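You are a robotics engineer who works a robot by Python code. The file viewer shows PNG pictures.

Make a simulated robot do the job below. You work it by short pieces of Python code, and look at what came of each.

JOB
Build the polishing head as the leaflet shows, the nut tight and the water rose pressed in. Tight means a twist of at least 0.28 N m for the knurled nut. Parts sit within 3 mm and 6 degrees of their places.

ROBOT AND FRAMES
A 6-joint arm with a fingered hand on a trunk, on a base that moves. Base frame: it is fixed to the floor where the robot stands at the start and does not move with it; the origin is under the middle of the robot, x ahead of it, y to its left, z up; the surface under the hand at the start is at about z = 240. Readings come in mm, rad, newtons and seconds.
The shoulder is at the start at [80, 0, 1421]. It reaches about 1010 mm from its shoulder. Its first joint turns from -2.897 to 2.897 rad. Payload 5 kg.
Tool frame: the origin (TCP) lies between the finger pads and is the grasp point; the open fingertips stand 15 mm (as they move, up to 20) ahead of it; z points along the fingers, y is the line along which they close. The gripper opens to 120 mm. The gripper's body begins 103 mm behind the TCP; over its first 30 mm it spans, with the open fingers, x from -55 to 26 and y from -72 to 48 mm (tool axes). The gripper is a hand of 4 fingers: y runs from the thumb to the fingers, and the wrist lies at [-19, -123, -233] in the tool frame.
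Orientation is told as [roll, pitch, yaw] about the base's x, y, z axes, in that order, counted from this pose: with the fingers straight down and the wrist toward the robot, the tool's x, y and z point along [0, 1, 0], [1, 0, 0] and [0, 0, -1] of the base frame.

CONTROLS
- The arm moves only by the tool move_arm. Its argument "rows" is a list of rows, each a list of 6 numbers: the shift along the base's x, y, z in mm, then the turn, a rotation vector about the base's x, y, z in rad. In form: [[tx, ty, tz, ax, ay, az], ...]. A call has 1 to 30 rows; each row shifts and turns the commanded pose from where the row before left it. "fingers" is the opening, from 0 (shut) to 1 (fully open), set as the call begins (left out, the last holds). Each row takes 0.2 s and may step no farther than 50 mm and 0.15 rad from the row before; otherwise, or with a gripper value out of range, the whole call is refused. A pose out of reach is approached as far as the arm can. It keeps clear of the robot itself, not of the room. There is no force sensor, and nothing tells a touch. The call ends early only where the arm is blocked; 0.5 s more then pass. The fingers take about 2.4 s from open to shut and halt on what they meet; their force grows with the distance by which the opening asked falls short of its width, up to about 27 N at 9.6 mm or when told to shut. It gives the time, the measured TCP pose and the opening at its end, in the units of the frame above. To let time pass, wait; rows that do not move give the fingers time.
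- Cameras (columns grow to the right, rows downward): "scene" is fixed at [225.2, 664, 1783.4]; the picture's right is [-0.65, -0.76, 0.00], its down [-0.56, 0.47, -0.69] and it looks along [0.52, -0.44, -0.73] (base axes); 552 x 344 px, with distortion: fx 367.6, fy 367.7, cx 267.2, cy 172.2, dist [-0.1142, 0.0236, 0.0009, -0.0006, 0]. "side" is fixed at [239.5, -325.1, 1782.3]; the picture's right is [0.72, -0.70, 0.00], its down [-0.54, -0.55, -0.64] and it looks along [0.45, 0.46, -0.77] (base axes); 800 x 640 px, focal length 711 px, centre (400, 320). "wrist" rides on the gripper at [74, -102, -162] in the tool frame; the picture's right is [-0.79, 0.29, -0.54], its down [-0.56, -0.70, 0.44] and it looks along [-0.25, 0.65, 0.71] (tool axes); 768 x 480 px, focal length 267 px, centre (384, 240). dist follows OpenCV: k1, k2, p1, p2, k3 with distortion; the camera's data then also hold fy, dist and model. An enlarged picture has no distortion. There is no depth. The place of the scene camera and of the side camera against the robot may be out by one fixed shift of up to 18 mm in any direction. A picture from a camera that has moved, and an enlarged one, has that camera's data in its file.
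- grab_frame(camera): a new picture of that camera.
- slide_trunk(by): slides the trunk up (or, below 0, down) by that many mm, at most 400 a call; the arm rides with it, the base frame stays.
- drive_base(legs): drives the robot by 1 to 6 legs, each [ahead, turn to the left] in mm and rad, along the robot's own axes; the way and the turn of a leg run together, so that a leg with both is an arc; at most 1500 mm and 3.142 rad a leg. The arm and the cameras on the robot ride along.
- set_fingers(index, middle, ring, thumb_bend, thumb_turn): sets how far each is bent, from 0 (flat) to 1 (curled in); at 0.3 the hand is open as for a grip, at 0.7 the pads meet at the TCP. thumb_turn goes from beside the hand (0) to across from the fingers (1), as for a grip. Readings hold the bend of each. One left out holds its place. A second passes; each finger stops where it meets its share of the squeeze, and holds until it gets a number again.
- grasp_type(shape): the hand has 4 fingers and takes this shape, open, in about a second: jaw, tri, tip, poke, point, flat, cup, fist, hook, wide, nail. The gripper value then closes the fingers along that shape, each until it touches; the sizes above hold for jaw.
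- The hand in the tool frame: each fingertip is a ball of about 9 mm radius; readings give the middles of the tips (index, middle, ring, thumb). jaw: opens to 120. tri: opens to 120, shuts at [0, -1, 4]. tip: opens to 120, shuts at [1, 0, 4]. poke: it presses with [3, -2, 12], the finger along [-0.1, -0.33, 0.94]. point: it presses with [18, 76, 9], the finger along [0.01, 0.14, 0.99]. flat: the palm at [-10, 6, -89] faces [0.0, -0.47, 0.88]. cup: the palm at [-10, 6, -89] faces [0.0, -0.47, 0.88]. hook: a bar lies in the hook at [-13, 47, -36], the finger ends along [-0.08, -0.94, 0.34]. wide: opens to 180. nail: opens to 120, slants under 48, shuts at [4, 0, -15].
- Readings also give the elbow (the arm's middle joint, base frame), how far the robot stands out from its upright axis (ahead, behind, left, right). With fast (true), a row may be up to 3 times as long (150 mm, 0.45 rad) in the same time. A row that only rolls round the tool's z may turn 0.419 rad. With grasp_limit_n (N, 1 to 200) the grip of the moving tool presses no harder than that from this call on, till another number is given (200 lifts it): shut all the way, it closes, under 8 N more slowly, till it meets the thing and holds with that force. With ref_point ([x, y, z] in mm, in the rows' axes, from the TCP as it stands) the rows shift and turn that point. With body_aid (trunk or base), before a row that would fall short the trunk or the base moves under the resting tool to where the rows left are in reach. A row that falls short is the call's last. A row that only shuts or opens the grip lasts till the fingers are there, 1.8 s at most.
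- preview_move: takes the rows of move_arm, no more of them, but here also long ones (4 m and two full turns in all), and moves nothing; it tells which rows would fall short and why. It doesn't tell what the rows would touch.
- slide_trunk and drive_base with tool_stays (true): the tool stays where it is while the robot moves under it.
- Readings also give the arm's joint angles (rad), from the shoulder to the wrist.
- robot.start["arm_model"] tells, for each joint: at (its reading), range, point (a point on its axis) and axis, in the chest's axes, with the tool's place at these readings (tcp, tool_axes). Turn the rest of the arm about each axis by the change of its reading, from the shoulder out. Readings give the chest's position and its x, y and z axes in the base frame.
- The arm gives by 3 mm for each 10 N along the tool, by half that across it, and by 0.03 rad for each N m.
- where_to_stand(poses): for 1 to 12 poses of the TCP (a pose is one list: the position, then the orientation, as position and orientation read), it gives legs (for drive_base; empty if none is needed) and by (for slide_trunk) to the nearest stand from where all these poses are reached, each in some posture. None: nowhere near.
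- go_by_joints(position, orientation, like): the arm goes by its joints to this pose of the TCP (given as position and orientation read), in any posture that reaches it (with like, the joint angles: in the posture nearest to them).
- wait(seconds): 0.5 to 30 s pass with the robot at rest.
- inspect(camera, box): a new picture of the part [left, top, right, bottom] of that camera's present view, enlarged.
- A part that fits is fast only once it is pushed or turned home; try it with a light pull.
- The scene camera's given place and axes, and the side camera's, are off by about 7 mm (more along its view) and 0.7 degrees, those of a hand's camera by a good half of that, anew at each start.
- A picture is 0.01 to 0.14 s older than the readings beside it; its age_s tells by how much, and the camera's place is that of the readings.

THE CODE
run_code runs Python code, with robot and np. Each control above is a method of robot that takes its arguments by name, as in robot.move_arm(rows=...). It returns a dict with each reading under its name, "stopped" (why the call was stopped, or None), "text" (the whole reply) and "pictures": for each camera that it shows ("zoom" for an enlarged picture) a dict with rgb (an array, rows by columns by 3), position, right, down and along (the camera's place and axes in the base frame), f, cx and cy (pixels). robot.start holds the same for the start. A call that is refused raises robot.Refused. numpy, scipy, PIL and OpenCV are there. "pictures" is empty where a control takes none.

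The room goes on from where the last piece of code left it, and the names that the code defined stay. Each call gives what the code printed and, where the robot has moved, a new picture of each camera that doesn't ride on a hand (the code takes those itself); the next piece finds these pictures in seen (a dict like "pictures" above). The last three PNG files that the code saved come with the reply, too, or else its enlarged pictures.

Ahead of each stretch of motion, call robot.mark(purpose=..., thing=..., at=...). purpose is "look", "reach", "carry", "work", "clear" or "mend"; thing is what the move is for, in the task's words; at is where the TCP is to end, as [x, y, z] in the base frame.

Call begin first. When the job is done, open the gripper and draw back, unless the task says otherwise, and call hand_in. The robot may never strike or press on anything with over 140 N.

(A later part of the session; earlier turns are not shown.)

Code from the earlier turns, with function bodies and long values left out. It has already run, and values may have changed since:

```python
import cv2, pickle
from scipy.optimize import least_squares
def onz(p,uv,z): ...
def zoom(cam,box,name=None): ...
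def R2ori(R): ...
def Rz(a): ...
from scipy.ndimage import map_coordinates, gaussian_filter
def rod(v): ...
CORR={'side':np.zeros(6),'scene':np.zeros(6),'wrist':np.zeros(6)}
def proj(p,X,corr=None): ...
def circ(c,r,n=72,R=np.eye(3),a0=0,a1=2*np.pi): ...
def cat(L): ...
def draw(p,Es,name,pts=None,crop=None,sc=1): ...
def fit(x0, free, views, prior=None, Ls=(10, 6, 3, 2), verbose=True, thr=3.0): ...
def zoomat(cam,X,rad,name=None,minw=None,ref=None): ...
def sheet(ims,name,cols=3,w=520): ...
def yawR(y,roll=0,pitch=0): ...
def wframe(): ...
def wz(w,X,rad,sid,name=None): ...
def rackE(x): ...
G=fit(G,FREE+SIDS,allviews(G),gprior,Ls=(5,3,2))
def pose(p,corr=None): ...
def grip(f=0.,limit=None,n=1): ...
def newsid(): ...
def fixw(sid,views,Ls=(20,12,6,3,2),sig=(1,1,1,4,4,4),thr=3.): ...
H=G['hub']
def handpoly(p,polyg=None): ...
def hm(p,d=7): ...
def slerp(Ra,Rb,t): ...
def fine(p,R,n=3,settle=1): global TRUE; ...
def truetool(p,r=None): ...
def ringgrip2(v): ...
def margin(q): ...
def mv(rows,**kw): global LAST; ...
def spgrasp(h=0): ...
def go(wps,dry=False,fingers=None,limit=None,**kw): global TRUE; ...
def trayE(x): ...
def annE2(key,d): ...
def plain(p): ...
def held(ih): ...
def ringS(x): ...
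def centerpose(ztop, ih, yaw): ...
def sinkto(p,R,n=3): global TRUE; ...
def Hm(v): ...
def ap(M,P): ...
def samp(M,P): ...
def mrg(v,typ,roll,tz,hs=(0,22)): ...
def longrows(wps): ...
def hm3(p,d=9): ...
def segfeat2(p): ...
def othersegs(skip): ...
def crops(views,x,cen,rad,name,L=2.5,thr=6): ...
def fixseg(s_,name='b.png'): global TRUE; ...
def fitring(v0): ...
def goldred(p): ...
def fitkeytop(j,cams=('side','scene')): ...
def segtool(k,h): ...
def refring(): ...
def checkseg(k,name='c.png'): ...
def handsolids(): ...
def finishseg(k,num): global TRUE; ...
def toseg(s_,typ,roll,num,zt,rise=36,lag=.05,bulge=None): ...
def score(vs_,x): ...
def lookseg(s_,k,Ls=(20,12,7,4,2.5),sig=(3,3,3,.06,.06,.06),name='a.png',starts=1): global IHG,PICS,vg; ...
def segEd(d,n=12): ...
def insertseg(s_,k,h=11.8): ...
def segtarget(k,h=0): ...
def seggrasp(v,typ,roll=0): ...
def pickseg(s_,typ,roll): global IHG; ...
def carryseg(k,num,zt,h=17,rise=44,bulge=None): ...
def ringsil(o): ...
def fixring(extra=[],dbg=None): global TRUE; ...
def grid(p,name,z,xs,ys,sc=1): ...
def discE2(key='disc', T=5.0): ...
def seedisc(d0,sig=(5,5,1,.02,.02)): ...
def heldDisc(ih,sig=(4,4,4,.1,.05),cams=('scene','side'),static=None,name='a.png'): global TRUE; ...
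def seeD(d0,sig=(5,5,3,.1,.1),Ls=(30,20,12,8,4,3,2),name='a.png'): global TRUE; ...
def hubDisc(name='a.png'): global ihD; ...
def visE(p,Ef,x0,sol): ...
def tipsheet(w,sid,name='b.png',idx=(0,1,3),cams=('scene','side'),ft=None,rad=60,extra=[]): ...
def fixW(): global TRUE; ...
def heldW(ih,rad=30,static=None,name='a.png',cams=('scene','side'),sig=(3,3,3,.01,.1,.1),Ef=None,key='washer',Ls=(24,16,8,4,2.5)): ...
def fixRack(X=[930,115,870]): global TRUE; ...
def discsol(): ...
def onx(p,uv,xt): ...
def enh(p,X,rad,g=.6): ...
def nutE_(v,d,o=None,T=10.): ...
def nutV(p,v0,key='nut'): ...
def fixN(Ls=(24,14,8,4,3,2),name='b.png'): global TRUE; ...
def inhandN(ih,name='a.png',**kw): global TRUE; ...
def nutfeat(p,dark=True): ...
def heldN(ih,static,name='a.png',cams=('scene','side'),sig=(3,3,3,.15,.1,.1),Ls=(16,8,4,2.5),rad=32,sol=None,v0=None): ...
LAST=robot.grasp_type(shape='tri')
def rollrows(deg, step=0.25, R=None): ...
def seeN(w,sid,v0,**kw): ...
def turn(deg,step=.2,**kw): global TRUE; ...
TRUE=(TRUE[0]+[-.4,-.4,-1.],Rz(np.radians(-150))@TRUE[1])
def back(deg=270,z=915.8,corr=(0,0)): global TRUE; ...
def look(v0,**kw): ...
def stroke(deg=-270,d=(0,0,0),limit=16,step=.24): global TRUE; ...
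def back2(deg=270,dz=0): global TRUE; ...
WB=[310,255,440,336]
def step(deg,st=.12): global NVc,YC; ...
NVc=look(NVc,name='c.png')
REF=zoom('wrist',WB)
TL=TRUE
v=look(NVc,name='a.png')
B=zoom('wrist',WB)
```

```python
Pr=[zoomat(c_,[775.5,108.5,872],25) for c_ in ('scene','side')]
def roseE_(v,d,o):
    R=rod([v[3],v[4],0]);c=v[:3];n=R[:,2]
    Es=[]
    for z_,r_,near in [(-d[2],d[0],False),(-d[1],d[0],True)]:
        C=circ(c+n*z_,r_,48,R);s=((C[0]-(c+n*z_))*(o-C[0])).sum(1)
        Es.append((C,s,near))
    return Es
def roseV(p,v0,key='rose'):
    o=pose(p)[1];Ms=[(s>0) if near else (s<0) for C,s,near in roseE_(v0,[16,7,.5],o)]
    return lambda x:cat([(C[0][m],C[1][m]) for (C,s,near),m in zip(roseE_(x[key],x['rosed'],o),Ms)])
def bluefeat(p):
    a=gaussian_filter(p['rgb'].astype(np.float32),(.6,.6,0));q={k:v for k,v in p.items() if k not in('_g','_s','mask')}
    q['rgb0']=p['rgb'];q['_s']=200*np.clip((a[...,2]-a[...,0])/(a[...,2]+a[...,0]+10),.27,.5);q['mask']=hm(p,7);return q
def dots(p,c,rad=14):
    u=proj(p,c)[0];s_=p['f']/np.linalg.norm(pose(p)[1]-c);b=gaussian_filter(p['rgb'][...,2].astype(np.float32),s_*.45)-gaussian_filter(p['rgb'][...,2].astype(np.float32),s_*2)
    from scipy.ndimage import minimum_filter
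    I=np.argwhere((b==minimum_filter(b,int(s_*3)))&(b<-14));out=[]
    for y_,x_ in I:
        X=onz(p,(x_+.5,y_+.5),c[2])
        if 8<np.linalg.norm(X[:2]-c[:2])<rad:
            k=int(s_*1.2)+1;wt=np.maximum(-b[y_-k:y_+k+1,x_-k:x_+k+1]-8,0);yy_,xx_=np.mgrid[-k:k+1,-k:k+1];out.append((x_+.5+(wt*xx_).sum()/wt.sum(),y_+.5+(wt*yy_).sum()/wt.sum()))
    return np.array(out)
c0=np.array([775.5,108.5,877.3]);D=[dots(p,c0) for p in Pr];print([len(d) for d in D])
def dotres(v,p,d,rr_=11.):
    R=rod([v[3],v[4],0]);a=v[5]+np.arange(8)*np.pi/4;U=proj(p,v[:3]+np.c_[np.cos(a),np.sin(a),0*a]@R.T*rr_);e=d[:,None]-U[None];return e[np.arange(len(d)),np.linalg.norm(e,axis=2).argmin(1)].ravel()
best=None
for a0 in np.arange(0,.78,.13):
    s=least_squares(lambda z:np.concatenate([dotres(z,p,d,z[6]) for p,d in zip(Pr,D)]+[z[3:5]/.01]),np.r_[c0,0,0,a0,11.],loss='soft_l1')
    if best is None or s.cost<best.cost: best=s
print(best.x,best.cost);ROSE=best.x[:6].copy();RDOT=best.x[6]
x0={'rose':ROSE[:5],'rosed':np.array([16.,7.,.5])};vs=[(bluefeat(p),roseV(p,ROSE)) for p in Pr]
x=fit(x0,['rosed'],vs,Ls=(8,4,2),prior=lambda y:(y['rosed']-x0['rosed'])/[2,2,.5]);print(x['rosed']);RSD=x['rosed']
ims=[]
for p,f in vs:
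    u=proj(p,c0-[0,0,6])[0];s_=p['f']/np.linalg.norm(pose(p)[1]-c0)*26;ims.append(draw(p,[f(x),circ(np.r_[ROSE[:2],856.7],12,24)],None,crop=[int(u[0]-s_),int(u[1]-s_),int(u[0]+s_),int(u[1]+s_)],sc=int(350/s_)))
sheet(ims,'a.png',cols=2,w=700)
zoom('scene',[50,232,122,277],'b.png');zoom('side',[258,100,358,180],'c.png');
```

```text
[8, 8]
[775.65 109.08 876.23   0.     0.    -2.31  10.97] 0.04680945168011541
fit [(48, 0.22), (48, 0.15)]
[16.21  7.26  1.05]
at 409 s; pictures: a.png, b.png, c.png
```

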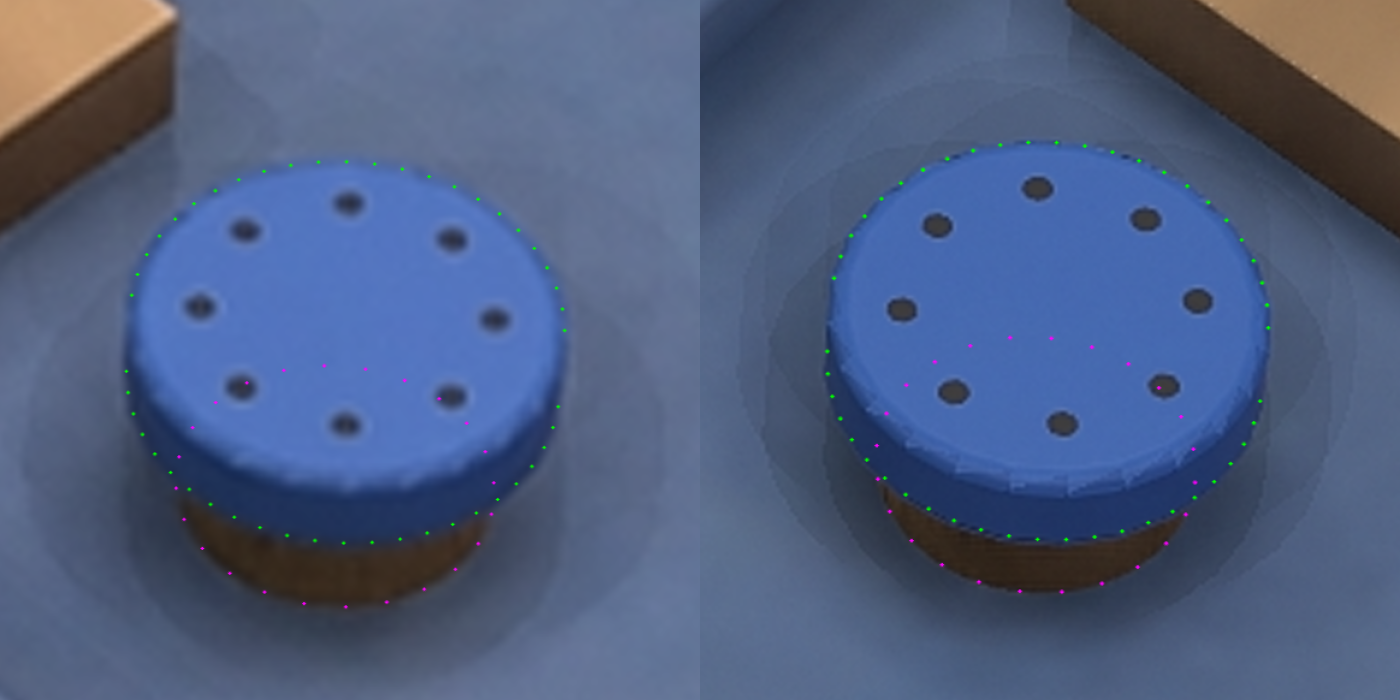

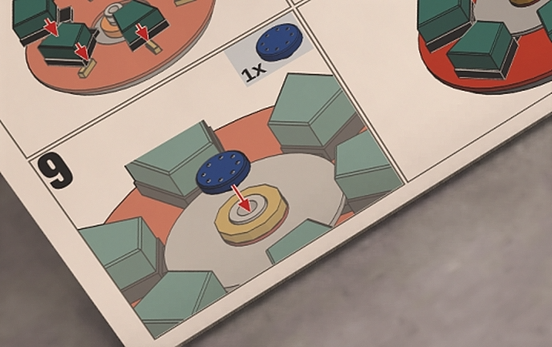

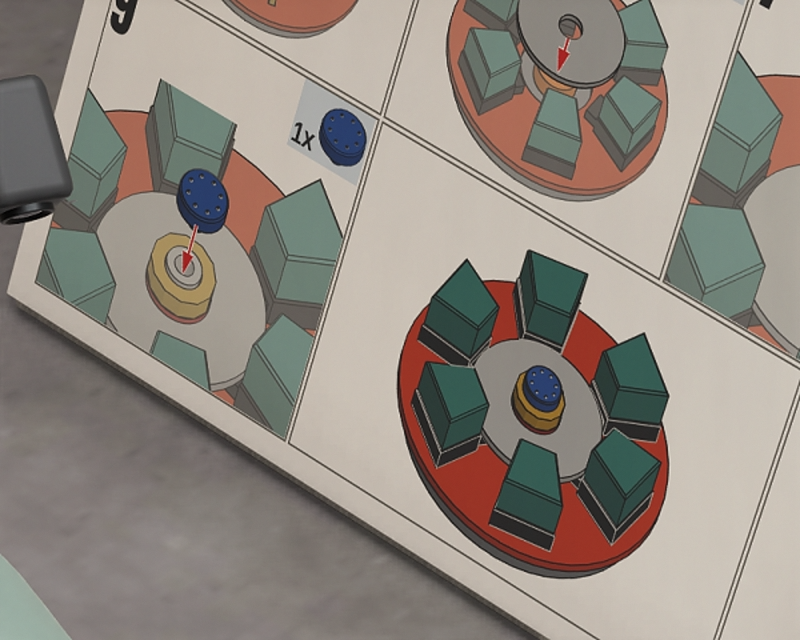

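```python
print(G['rack'],G['rackd'],rackE(G)[0][[0,29,30,37,38]])
Rr_=rod(yawR(-62)[:,0]*np.radians(-1.5))@yawR(-62);print((Rr_@np.array([0,22,5.]))[2],(Rr_@np.array([0,-24,3.2]))[2])
pr=np.r_[ROSE[:2],888.]-Rr_@np.array([0,-1.3,4.2])
wps=[(TRUE[0]+[0,0,14],yawR(-85)),(TRUE[0]+[0,0,44],yawR(-70)),(np.r_[720,300,958],Rr_),(pr+[-4,12,36],Rr_),(pr,Rr_)]
go(wps,dry=True,vmax=40,blend=15)
robot.mark(purpose='reach',thing='water rose',at=[float(a) for a in pr-[0,0,15]])
go(wps,fingers=47/120,vmax=40,blend=15);print(LAST['fingertips'])
```

```text
[929.99 121.89 868.51   0.05] [239.74  43.87] [[ 818.57   94.26  868.51]
 [1043.63  105.71  868.51]
 [1050.48  112.64  868.51]
 [1048.92  143.31  868.51]
 [1041.4   149.52  868.51]]
-4.422393762104577 -3.827150199310739
rows 15 margin 0.04 elbow z 1157 [-0.07  0.12  0.    1.46 -0.64 -1.35  1.28] every row is in reach
fingertips at the last pose, as now bent (base frame): [[806.0, 82.0, 890.0], [786.0, 71.0, 891.0], [744.0, 102.0, 959.0], [760.0, 143.0, 890.0]]
n 15 m 0.04 t 412.8 at [777.5 110.1 893.3] read-aim [1.29 2.07 1.07] [1.04 0.56 5.1 ] gap 47.1
[[12.5, 32.9, 4.8], [-10.6, 31.7, 4.2], [-33.0, -8.2, -65.1], [-0.3, -33.3, 2.9]]
at 413 s; pictures: scene, side
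```

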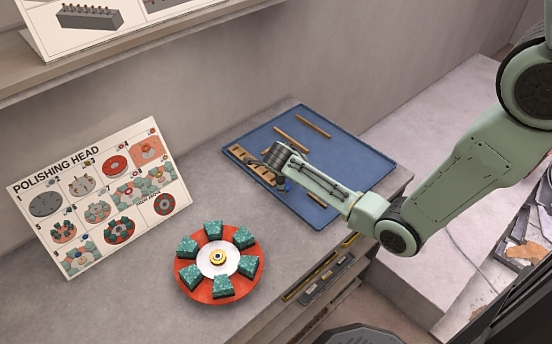

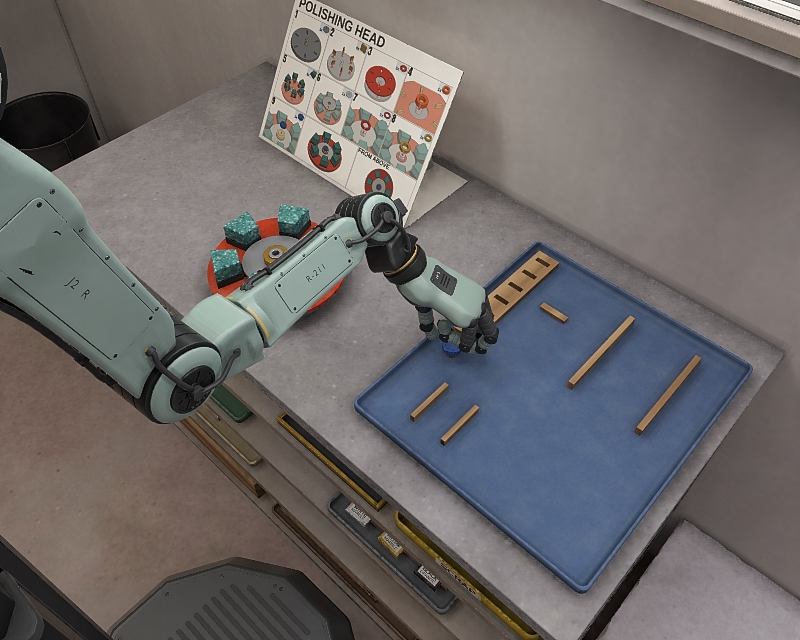

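```python
G['rose']=ROSE[:5].copy();G['rosed']=RSD.copy()
def fixRose(Ls=(24,14,8,4,3,2)):
    global TRUE
    w=wframe();sid=newsid();CORR[sid]=np.array([-1.,0,-.5,0,0,0]);p1=bluefeat(wz(w,ROSE[:3],35,sid));p1['mask']&=handpoly(p1)
    p2=wz(w,[850,115,868],70,sid);p2['mask']=hm(p2,11)&handpoly(p2)
    f=roseV(p1,ROSE);fixw(sid,[(p1,f),(p2,rackE)],Ls=Ls);tt=truetool(p1);print('true-aim',tt[0]-TRUE[0],cv2.Rodrigues(tt[1]@TRUE[1].T)[0].ravel()*1000);TRUE=tt
    tips=tipsheet(w,sid,rad=50,extra=[f(G),rackE(G)]);print([Rz(np.radians(-62)).T@(t-ROSE[:3]) for t in tips]);return w,sid
w,sid=fixRose()
```

```text
fit [(13, 0.44), (41, 0.08)]
wrist offset [-1.61 -0.16 -0.99 -1.59  3.78 -1.44]
true-aim [0.96 1.36 0.22] [-2.02  1.53  3.47]
[array([33.41, 14.09, 12.29]), array([32.28, -9.01, 12.91]), array([-32.77,   1.06,  12.42])]
at 413 s; pictures: b.png
```

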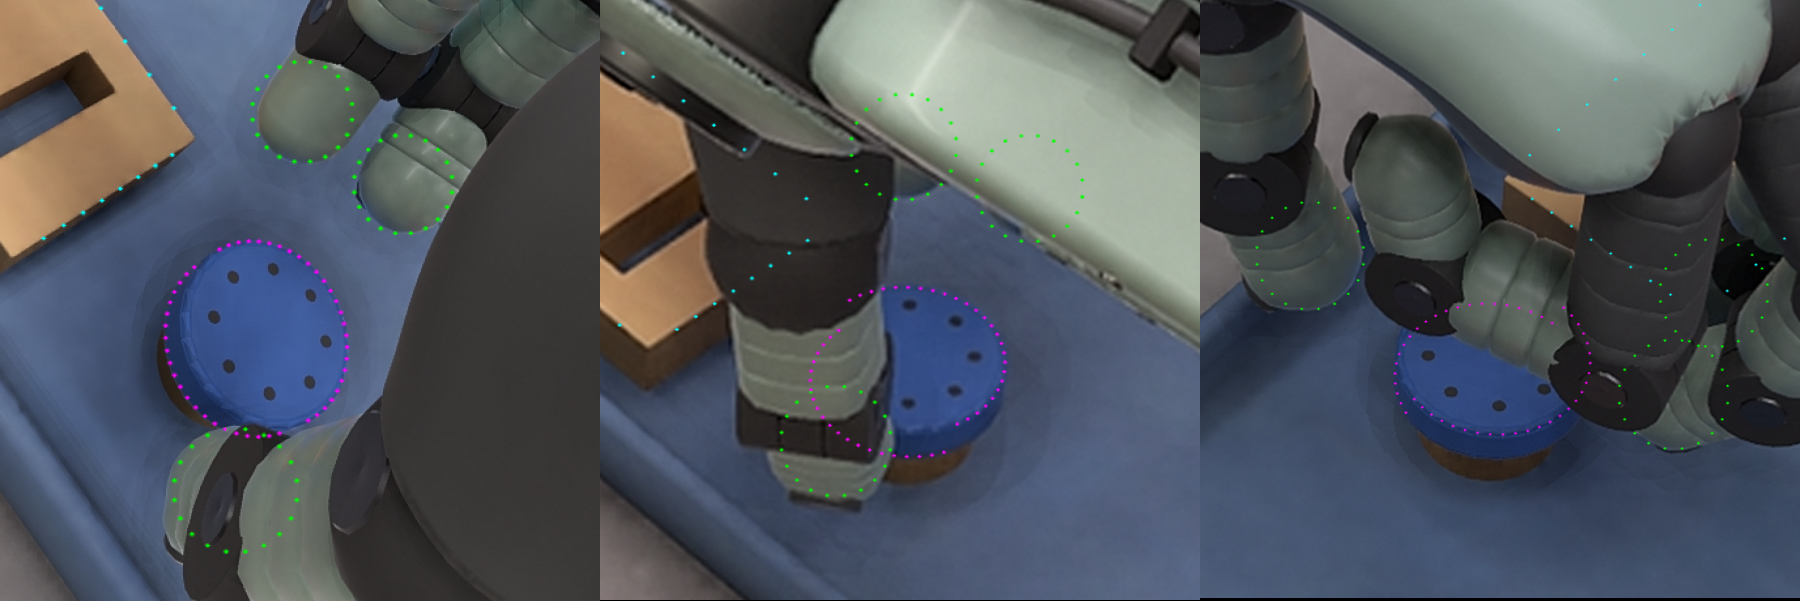

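```python
pr=np.r_[ROSE[:2],872.2]-Rr_@np.array([0.2,-1.5,4.0]);sinkto(pr,Rr_,4)
w,sid=fixRose((8,4,3,2))
```

```text
sink t 414.1 [ -1.04  -1.64 -16.22] read-aim [ 1.17 -0.65  0.56] [[12.5, 32.9, 4.8], [-10.6, 31.7, 4.2], [-33.0, -8.2, -65.1], [-0.3, -33.3, 2.9]] 47.1
fit [(9, 0.43), (41, 0.1)]
wrist offset [-0.95  0.61 -0.98 -0.77  0.83 -0.27]
true-aim [ 0.86 -0.53  0.6 ] [-0.46 -0.81 -4.32]
[array([35.34, 12.67, -3.3 ]), array([ 34.02, -10.42,  -2.74]), array([-30.95,   0.16,  -3.19])]
at 414 s; pictures: scene, side, b.png
```

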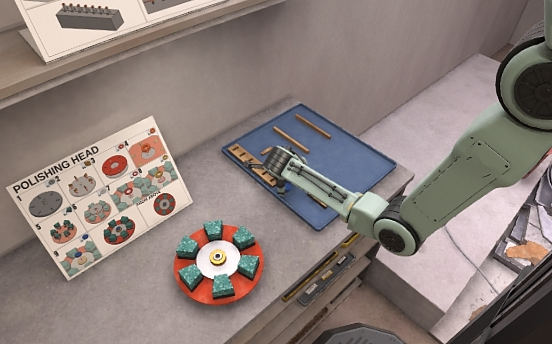

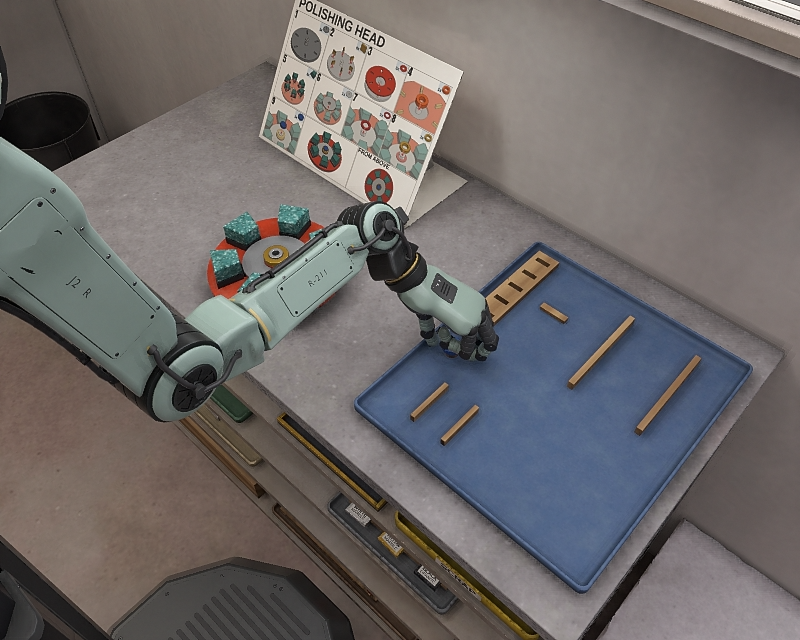

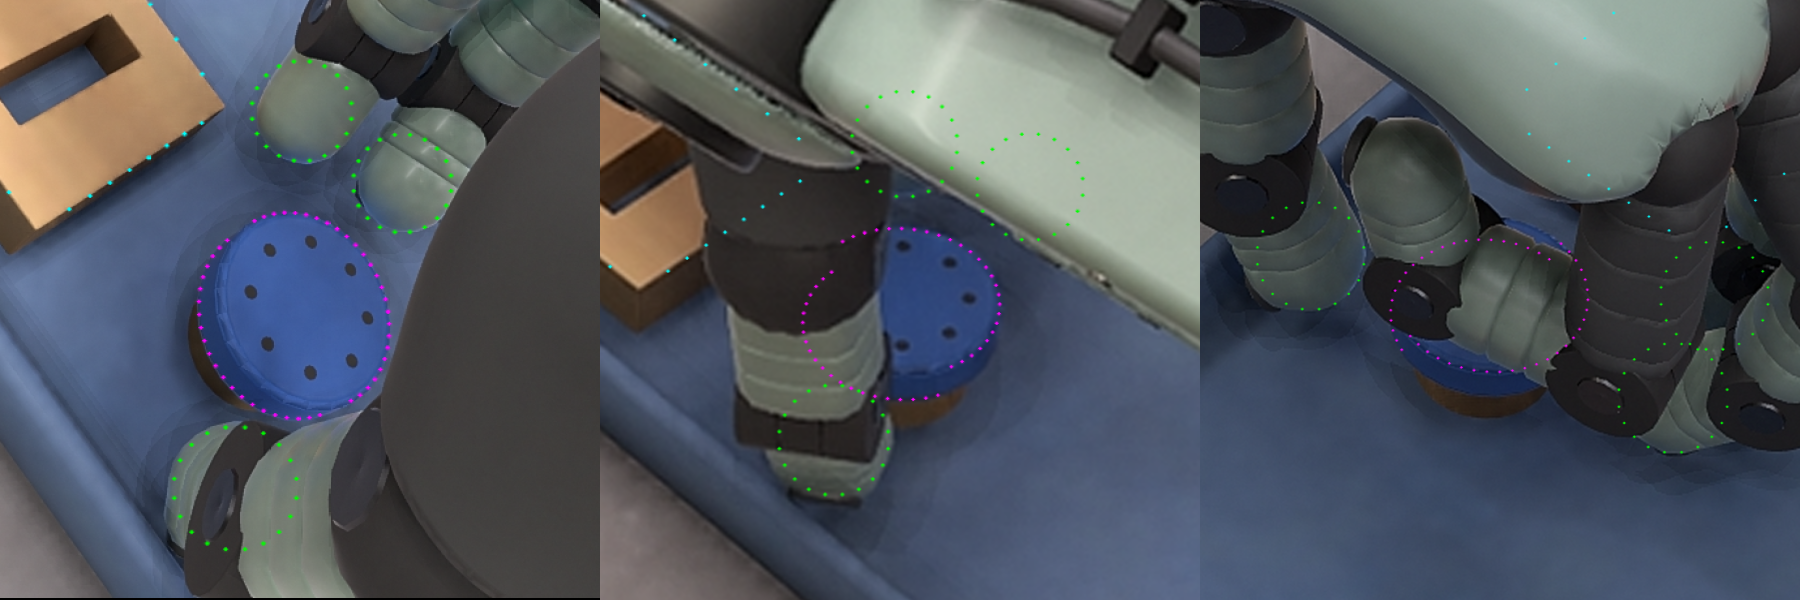

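```python
mv([[-.6,.3,-.8,0,0,0],[0]*6],fingers=0.,grasp_limit_n=14);TRUE=(TRUE[0]+[-.6,.3,-.6],TRUE[1]);print(LAST['position'],LAST['fingertips'],LAST['finger_gap'],LAST['time'])
def heldR(v0,w,sid,cams=('scene','side'),name='a.png',sig=(4,4,4,.1,.1,.3),extra=None):
    # v=[x,y,z,rx,ry,yaw] of the cap's top, from its eight holes
    v0=np.array(v0,float);ps=[wz(w,v0[:3],28,sid)]+[zoomat(c_,v0[:3],25) for c_ in cams];D=[]
    for p in ps:
        d=dots(p,v0[:3],16);ok=[]
        for u in d:
            s_=p['f']/np.linalg.norm(pose(p)[1]-v0[:3]);ring=[p['rgb'][int(np.clip(u[1]+2.4*s_*np.sin(a),0,p['rgb'].shape[0]-1)),int(np.clip(u[0]+2.6*s_*np.cos(a),0,p['rgb'].shape[1]-1))].astype(float) for a in np.arange(8)*np.pi/4]
            ok.append(all((c[2]-c[0])/(c[2]+c[0]+10)>.25 for c in ring))
        D.append(d[np.array(ok,bool)] if len(d) else d)
    s=least_squares(lambda z:np.concatenate([dotres(z,p,d,RDOT) for p,d in zip(ps,D) if len(d)]+[(z-v0)/sig*.3]),v0,loss='soft_l1');v=s.x
    tt=truetool(ps[0]);Rv=rod([v[3],v[4],0])@Rz(v[5]);ih=(tt[1].T@(v[:3]-tt[0]),tt[1].T@Rv)
    print('dots',[len(d) for d in D],'rms',np.sqrt(np.mean(s.fun**2)).round(2),'rose',v[:3],np.degrees(v[3:5]),'yaw',np.degrees(v[5])%45,'in hand',ih[0],'normal',ih[1][:,2],'off axis',v[:2]-H[:2])
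    ims=[];a=np.arange(8)*np.pi/4
    for p in ps:
        u=proj(p,v[:3]-[0,0,6])[0];s_=p['f']/np.linalg.norm(pose(p)[1]-v[:3])*36;H_,W_=p['rgb'].shape[:2]
        ims.append(draw(p,[(v[:3]+np.c_[np.cos(a),np.sin(a),0*a]@Rv.T*RDOT,)]+(extra(v) if extra else []),None,crop=[int(max(0,u[0]-s_)),int(max(0,u[1]-s_)),int(min(W_,u[0]+s_)),int(min(H_,u[1]+s_))],sc=max(1,int(round(300/s_)))))
    sheet(ims,name,cols=len(ims),w=600);return v,ih
def rosev(ih):
    c=TRUE[0]+TRUE[1]@ih[0];R=TRUE[1]@ih[1];t=np.cross([0,0,1],R[:,2]);Y=rod(t).T@R;return np.r_[c,t[:2],np.arctan2(Y[1,0],Y[0,0])]
st=fixRack([850,115,868]);v,ihR=heldR(ROSE,*st,name='b.png')
robot.mark(purpose='carry',thing='water rose',at=[680.25,436.5,925.])
mv([[0,0,4.,0,0,0],[0,0,7.,0,0,0],[0,0,9.,0,0,0],[0,0,8.,0,0,0]]);TRUE=(TRUE[0]+[0,0,28],TRUE[1]);print(LAST['position'],LAST['fingertips'],LAST['finger_gap'],LAST['time'])
st=fixRack([850,115,868]);v,ihR=heldR(rosev(ihR),*st)
```

```text
[777.4, 108.7, 875.2] [[11.4, 20.8, 5.5], [-10.9, 23.6, 4.2], [-33.0, -8.2, -65.1], [-0.5, -25.9, 2.7]] 29.2 415.0
fit [(54, 0.03)]
wrist offset [-1.16  0.15 -0.78  2.86  3.24 -2.58]
true-aim [-0.27  0.79  0.23] [ 3.3   2.76 -1.77]
dots [8, 3, 0] rms 0.11 rose [775.69 108.87 876.88] [0.22 0.19] yaw 3.201672988775215 in hand [-0.13 -0.68 -0.42] normal [ 0.    0.03 -1.  ] off axis [  95.43 -327.63]
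[776.2, 107.1, 903.6] [[12.2, 18.8, 5.1], [-12.2, 20.4, 4.4], [-32.9, -6.8, -74.5], [-1.7, -24.6, 2.9]] 23.6 416.3
fit [(55, 0.03)]
wrist offset [-0.66 -0.04  0.31 -1.33  1.31 -0.66]
true-aim [ 0.2  -1.88 -0.81] [-1.8  -1.23  0.1 ]
dots [6, 3, 0] rms 0.1 rose [775.43 107.22 904.46] [ 0.13 -0.  ] yaw 6.604771683910684 in hand [-0.44 -1.09 -0.82] normal [-0.    0.03 -1.  ] off axis [  95.17 -329.28]
at 416 s; pictures: scene, side, b.png, a.png
```

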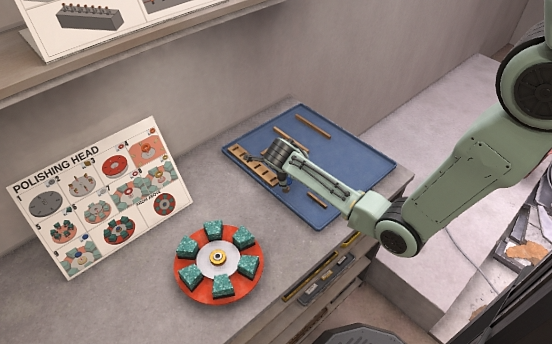

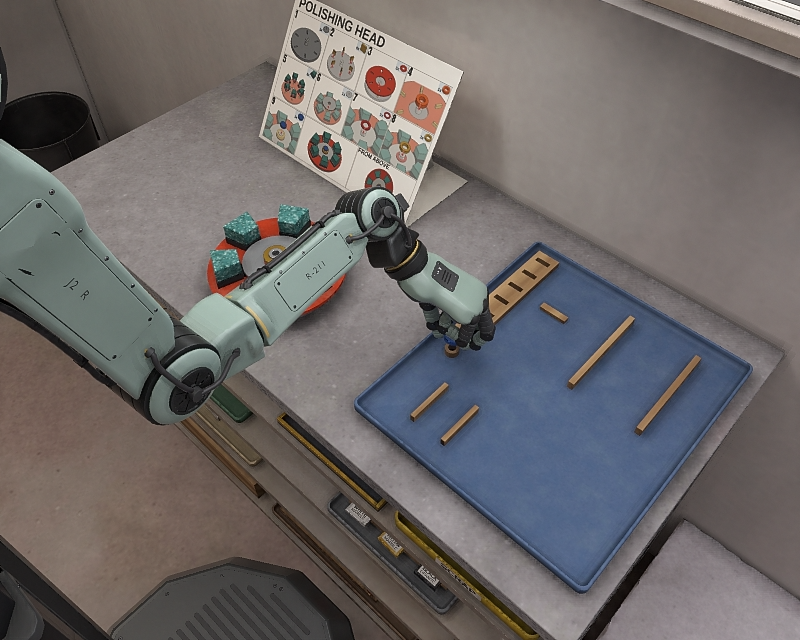

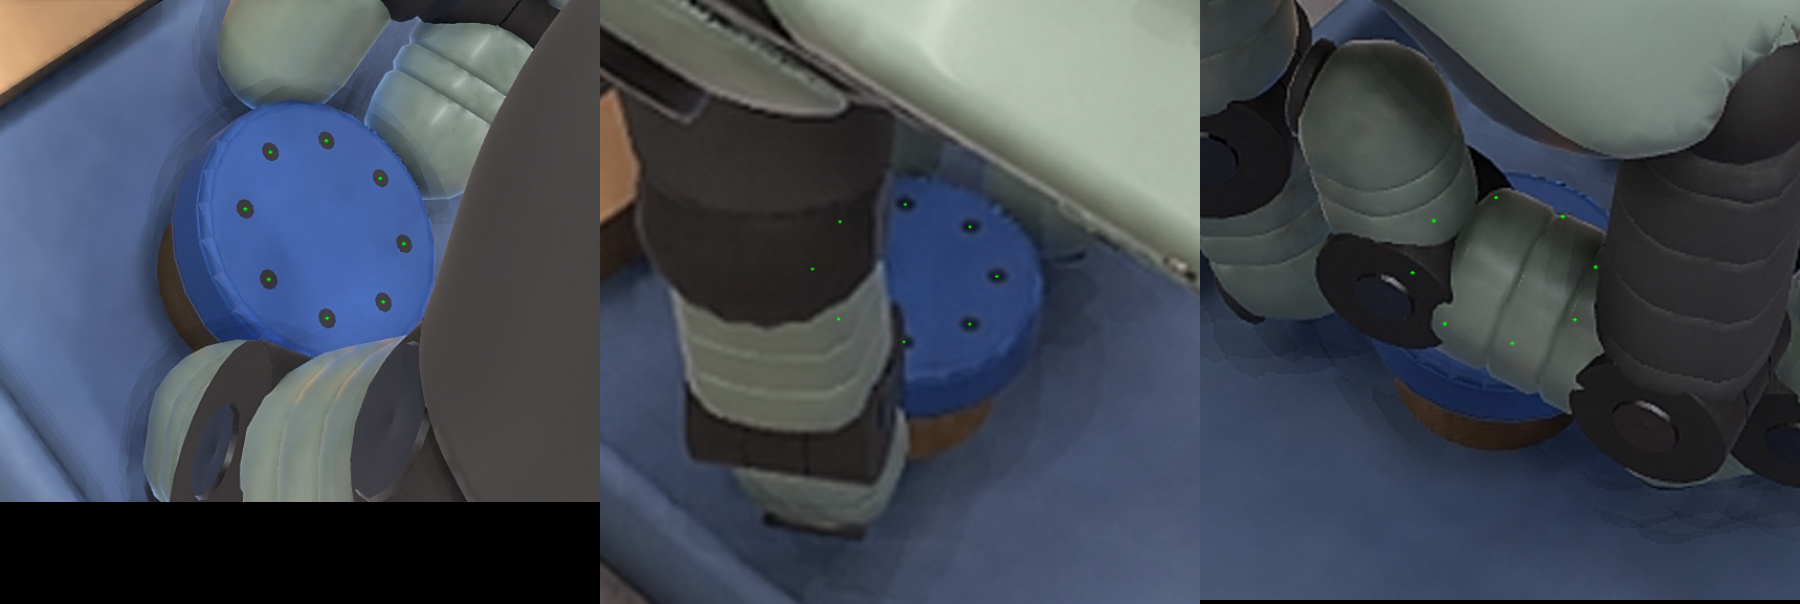

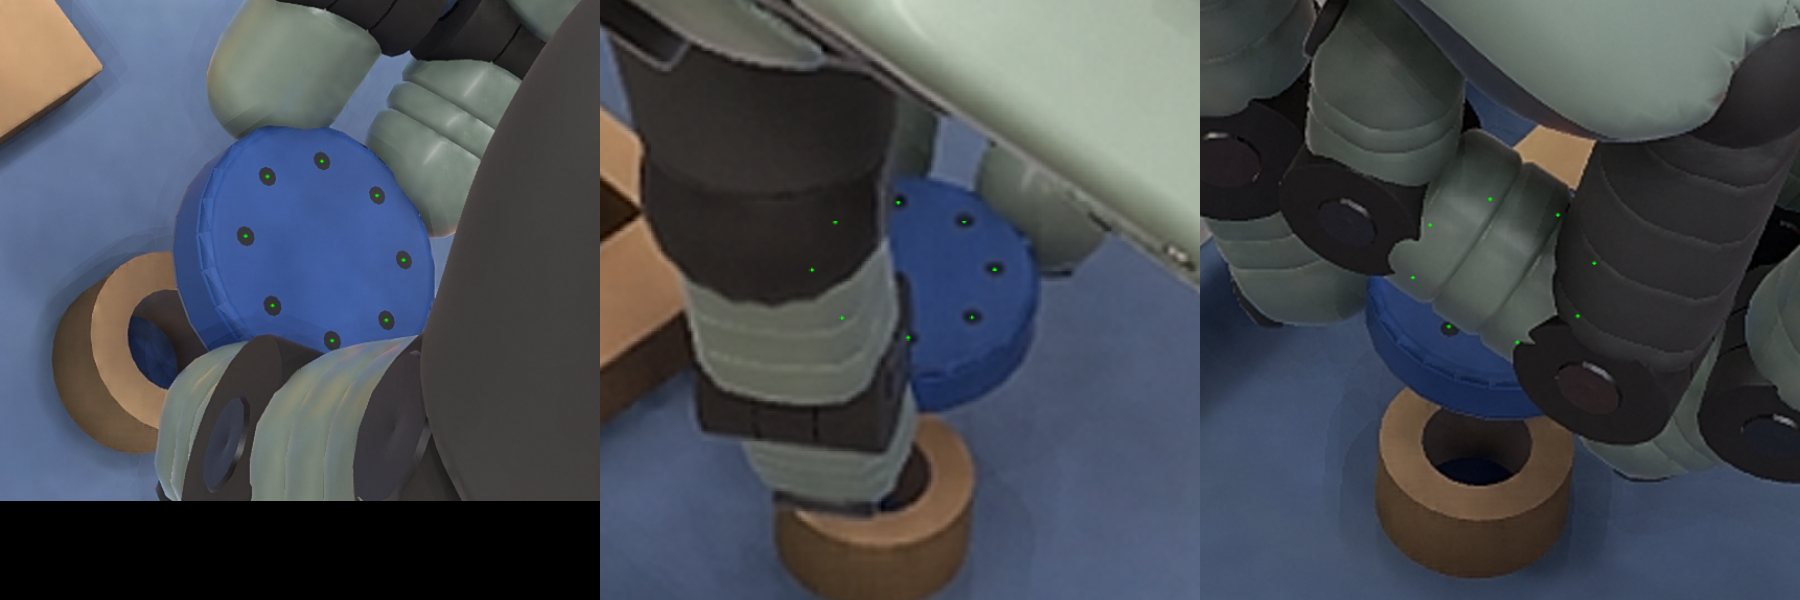

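```python
pH,RH=centerpose(938.,ihR,24.3)
wps=[(TRUE[0]+[-8,30,42],slerp(TRUE[1],RH,.12)),(np.r_[pH[:2]+[38,-140],966],slerp(TRUE[1],RH,.7)),(np.r_[pH[:2]+[3,-12],963],RH),(pH,RH)]
go(wps,vmax=34,blend=22);print(LAST['fingertips'])
w,sid,vs_=fixring(discsol());v,ihR=heldR(rosev(ihR),w,sid)
```

```text
n 15 m 0.16 t 419.8 at [681.2 439.8 938.8] read-aim [0.12 2.44 1.59] [ 2.32 -4.52  5.88] gap 23.9
[[12.2, 18.8, 5.1], [-10.6, 20.3, 3.7], [-32.8, -5.0, -77.8], [-1.7, -24.6, 2.9]]
ring moved [0.03 0.06]
fit [(63, 0.15), (321, 0.33), (41, 0.3), (211, 0.33)]
wrist offset [-1.11 -1.08 -0.8  -1.87 -0.11  2.84]
true-aim [-0.49  2.92  1.39]
dots [7, 8, 5] rms 0.2 rose [679.9  439.47 939.33] [-1.03 -0.32] yaw 4.092951498039078 in hand [-0.45 -0.94 -0.76] normal [ 0.02  0.03 -1.  ] off axis [-0.35  2.97]
at 420 s; pictures: scene, side, a.png
```

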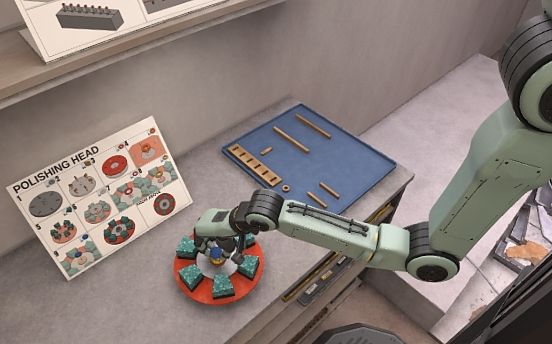

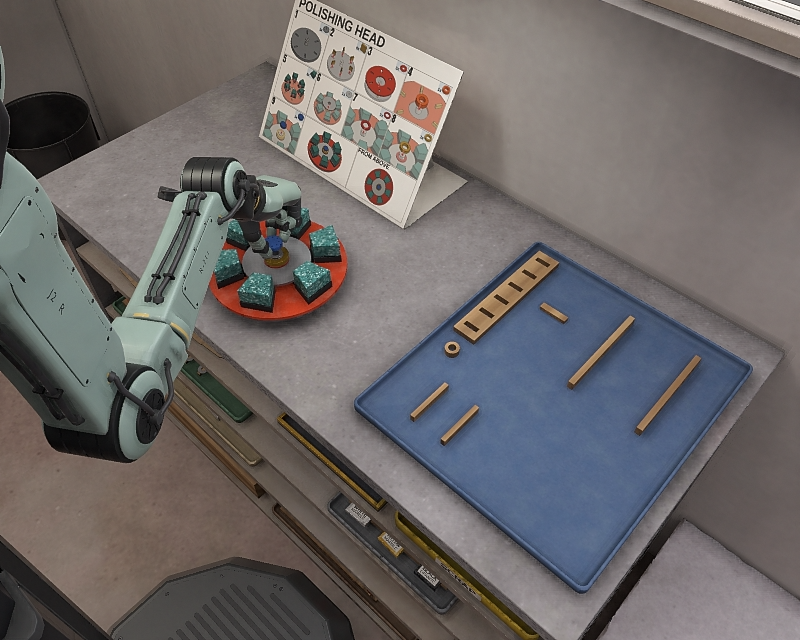

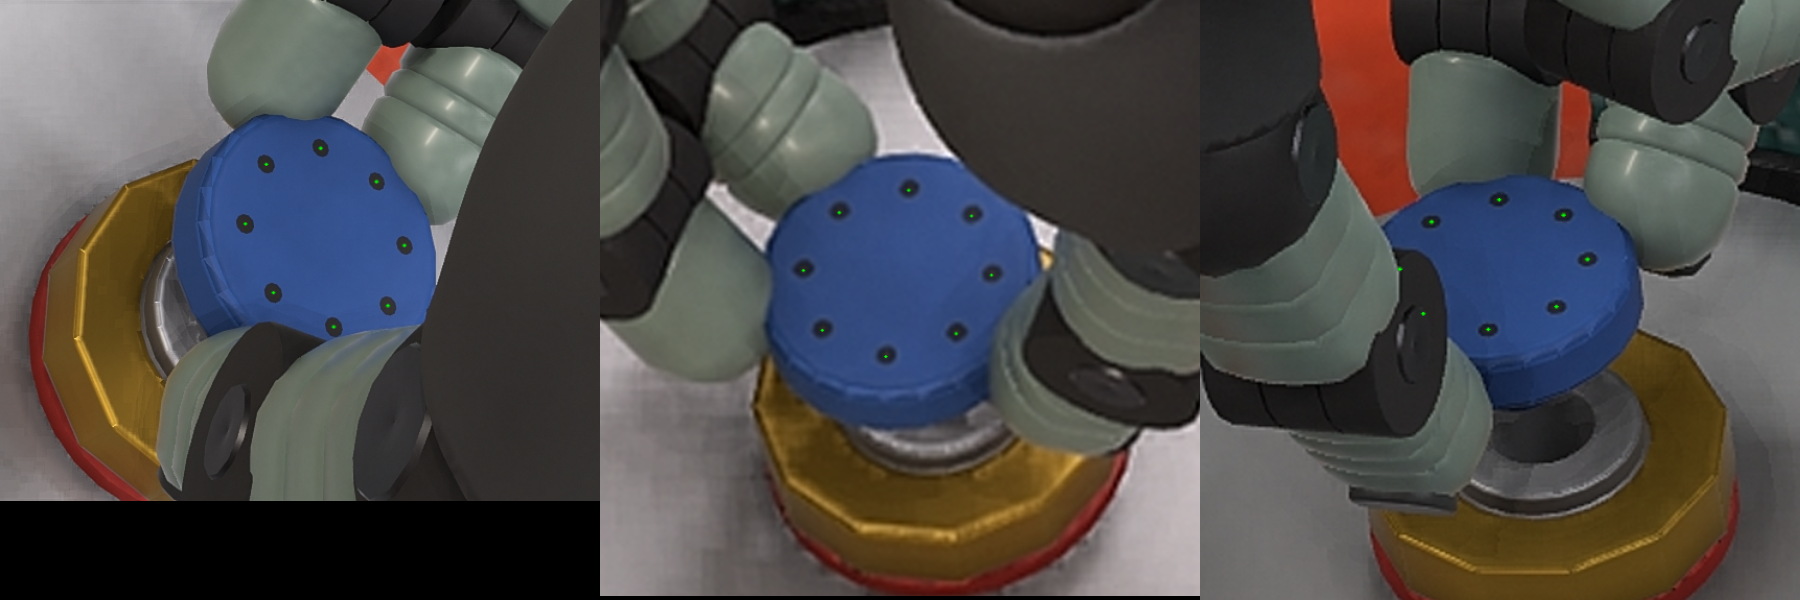

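```python
pH,RH=centerpose(934.,ihR,23.5);fine(pH+[0,.4,0],RH,3,0)
w,sid,vs_=fixring(discsol());v,ihR=heldR(rosev(ihR),w,sid,extra=lambda v:[circ(np.r_[H[:2],914.3],6.5,24)])
```

```text
fine t 420.4 by [ 0.36 -2.57 -5.32] [ 18.     5.49 -19.28] read-aim [ 0.05 -0.51  1.72]
ring moved [-0.02 -0.02]
fit [(64, 0.24), (320, 0.29), (43, 0.3), (207, 0.3)]
wrist offset [-1.   -0.55 -1.59 -1.91  1.7  -0.19]
true-aim [-0.07  0.23  0.25]
dots [7, 8, 6] rms 0.19 rose [680.14 437.14 934.31] [0.06 0.15] yaw 3.0726776587624727 in hand [-0.43 -0.97 -0.82] normal [ 0.02  0.03 -1.  ] off axis [-0.11  0.64]
at 420 s; pictures: scene, side, a.png
```

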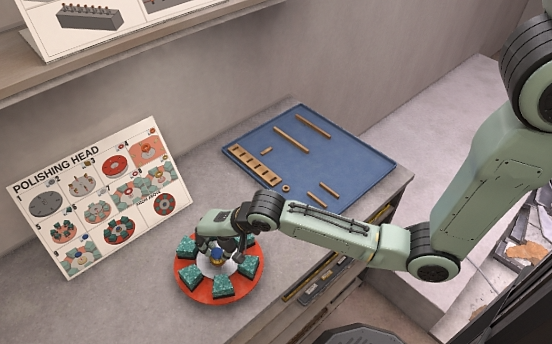

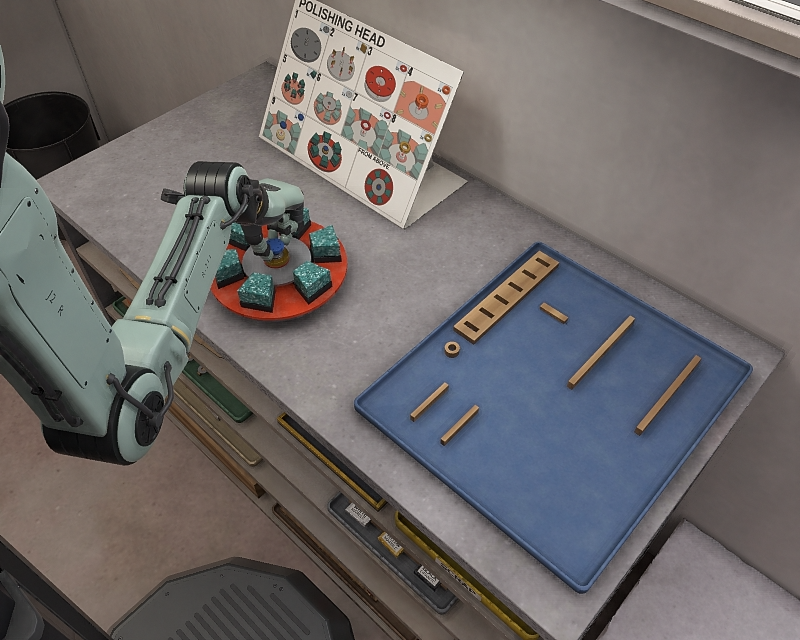

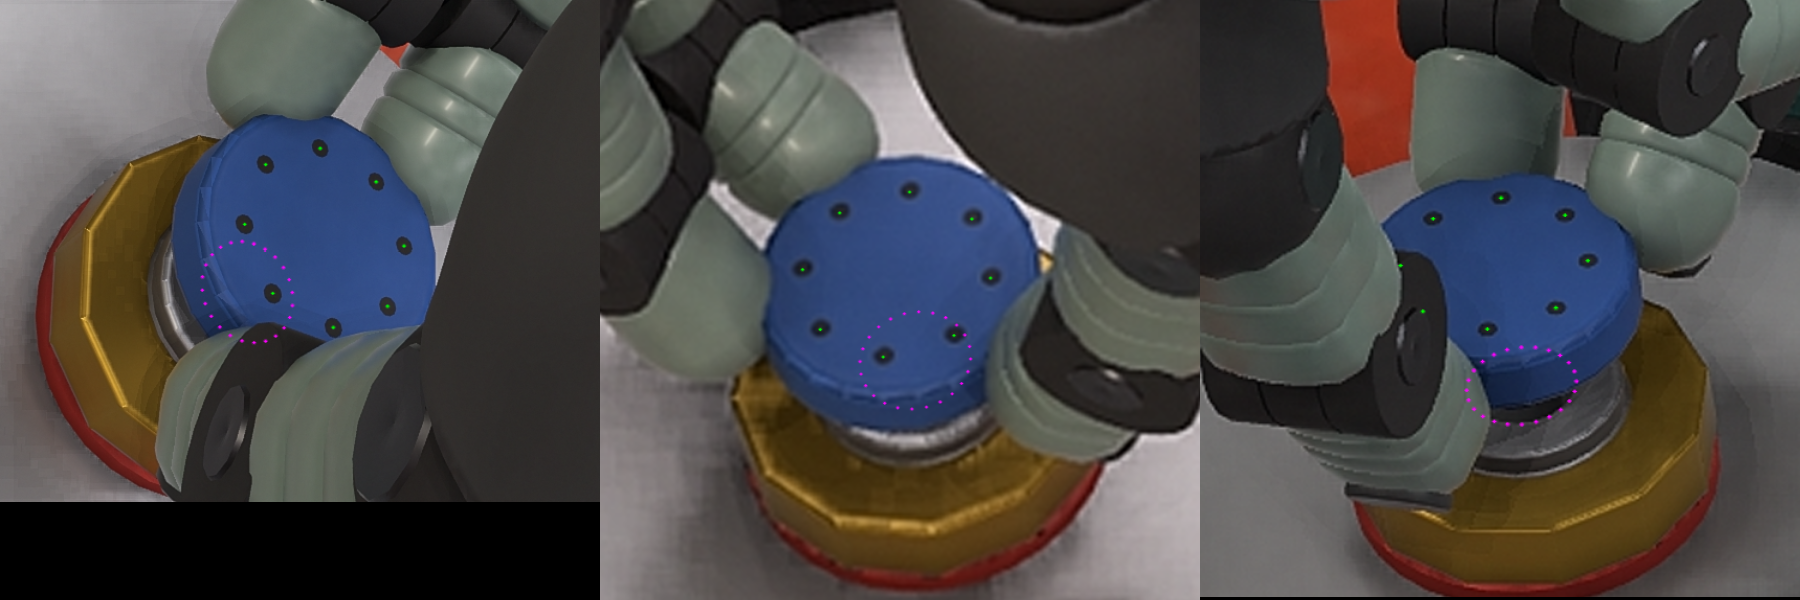

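```python
sinkto(TRUE[0]+[.1,-.5,-6.5],TRUE[1],3)
w,sid,vs_=fixring(discsol());v,ih2=heldR(rosev(ihR),w,sid)
```

```text
sink t 421.6 [ 0.1 -0.5 -6.5] read-aim [ 0.33 -0.94 -0.63] [[12.2, 18.8, 5.1], [-10.6, 20.3, 3.7], [-32.8, -5.0, -77.8], [0.1, -23.3, 3.3]] 23.5
ring moved [ 0. -0.]
fit [(62, 0.23), (314, 0.3), (40, 0.32), (206, 0.34)]
wrist offset [-0.61 -0.76 -0.58 -2.5  -0.69  1.19]
true-aim [-0.39 -0.07 -1.59]
dots [6, 8, 6] rms 0.28 rose [679.75 436.61 926.15] [ 0.15 -0.21] yaw 2.8909471542833316 in hand [-0.35 -1.04 -0.75] normal [ 0.02  0.03 -1.  ] off axis [-0.5   0.11]
at 422 s; pictures: scene, side, a.png
```

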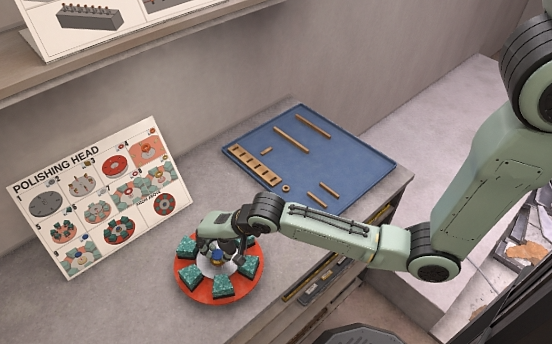

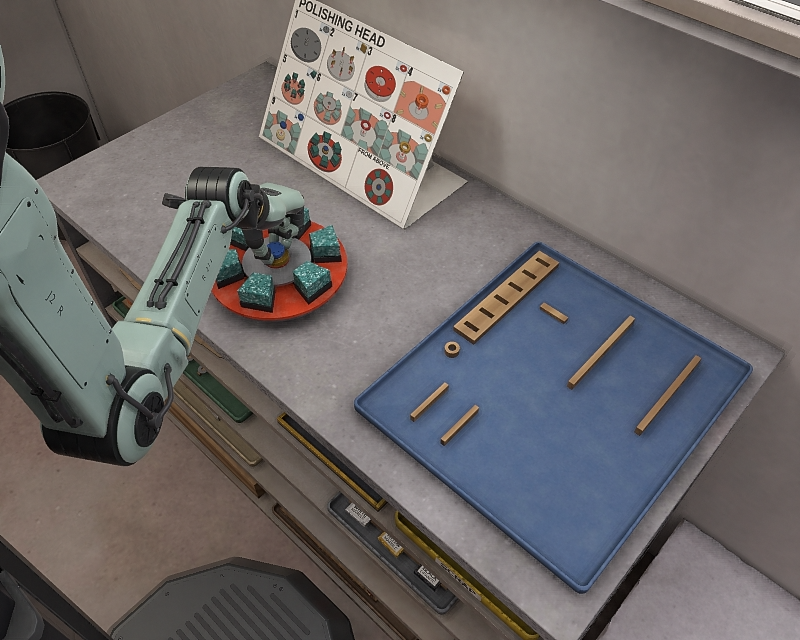

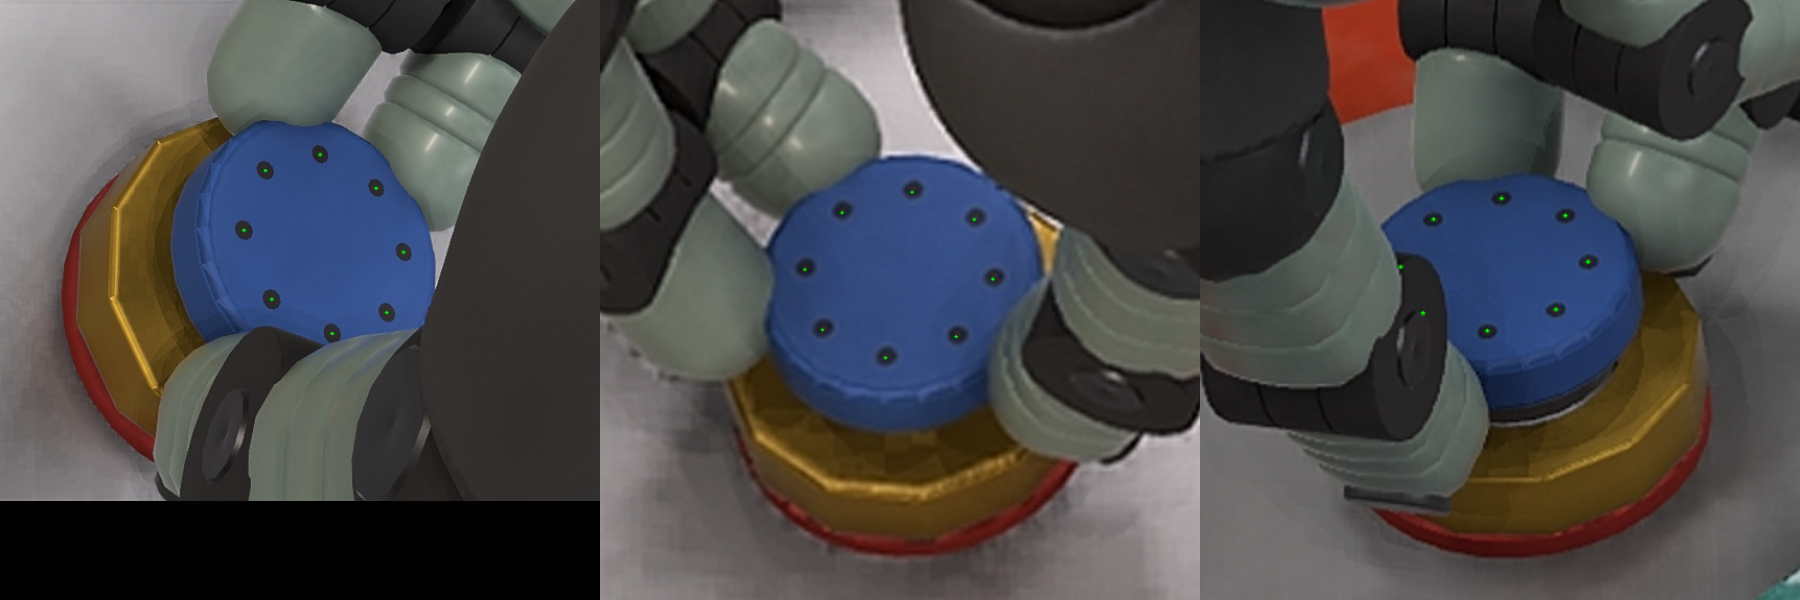

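```python
RV=v.copy();robot.mark(purpose='reach',thing='water rose',at=[680.25,436.5,945.])
mv([[0]*6,[0,0,8.,0,0,0],[0,0,11.,0,0,0]],fingers=37/120);TRUE=(TRUE[0]+[0,0,19],TRUE[1]);print(LAST['position'],LAST['fingertips'],LAST['finger_gap'],LAST['time'])
w,sid,vs_=fixring(discsol());RV,_=heldR(RV-[0,0,1,0,0,0],w,sid)
```

```text
[682.4, 436.8, 945.2] [[11.1, 27.2, 3.7], [-11.3, 26.9, 3.7], [-33.7, -8.4, -66.0], [0.0, -28.5, 2.8]] 38.7 423.6
ring moved [ 0. -0.]
fit [(66, 0.21), (318, 0.29), (43, 0.3), (208, 0.29)]
wrist offset [-1.39 -0.59 -0.49 -1.12  0.83 -0.54]
true-aim [ 0.53 -0.89  0.75]
dots [7, 7, 5] rms 0.11 rose [680.2  436.12 922.08] [-0.12 -0.13] yaw 7.7130001051051735 in hand [-0.39 -1.75 23.05] normal [ 0.02  0.03 -1.  ] off axis [-0.05 -0.37]
at 424 s; pictures: scene, side, a.png
```

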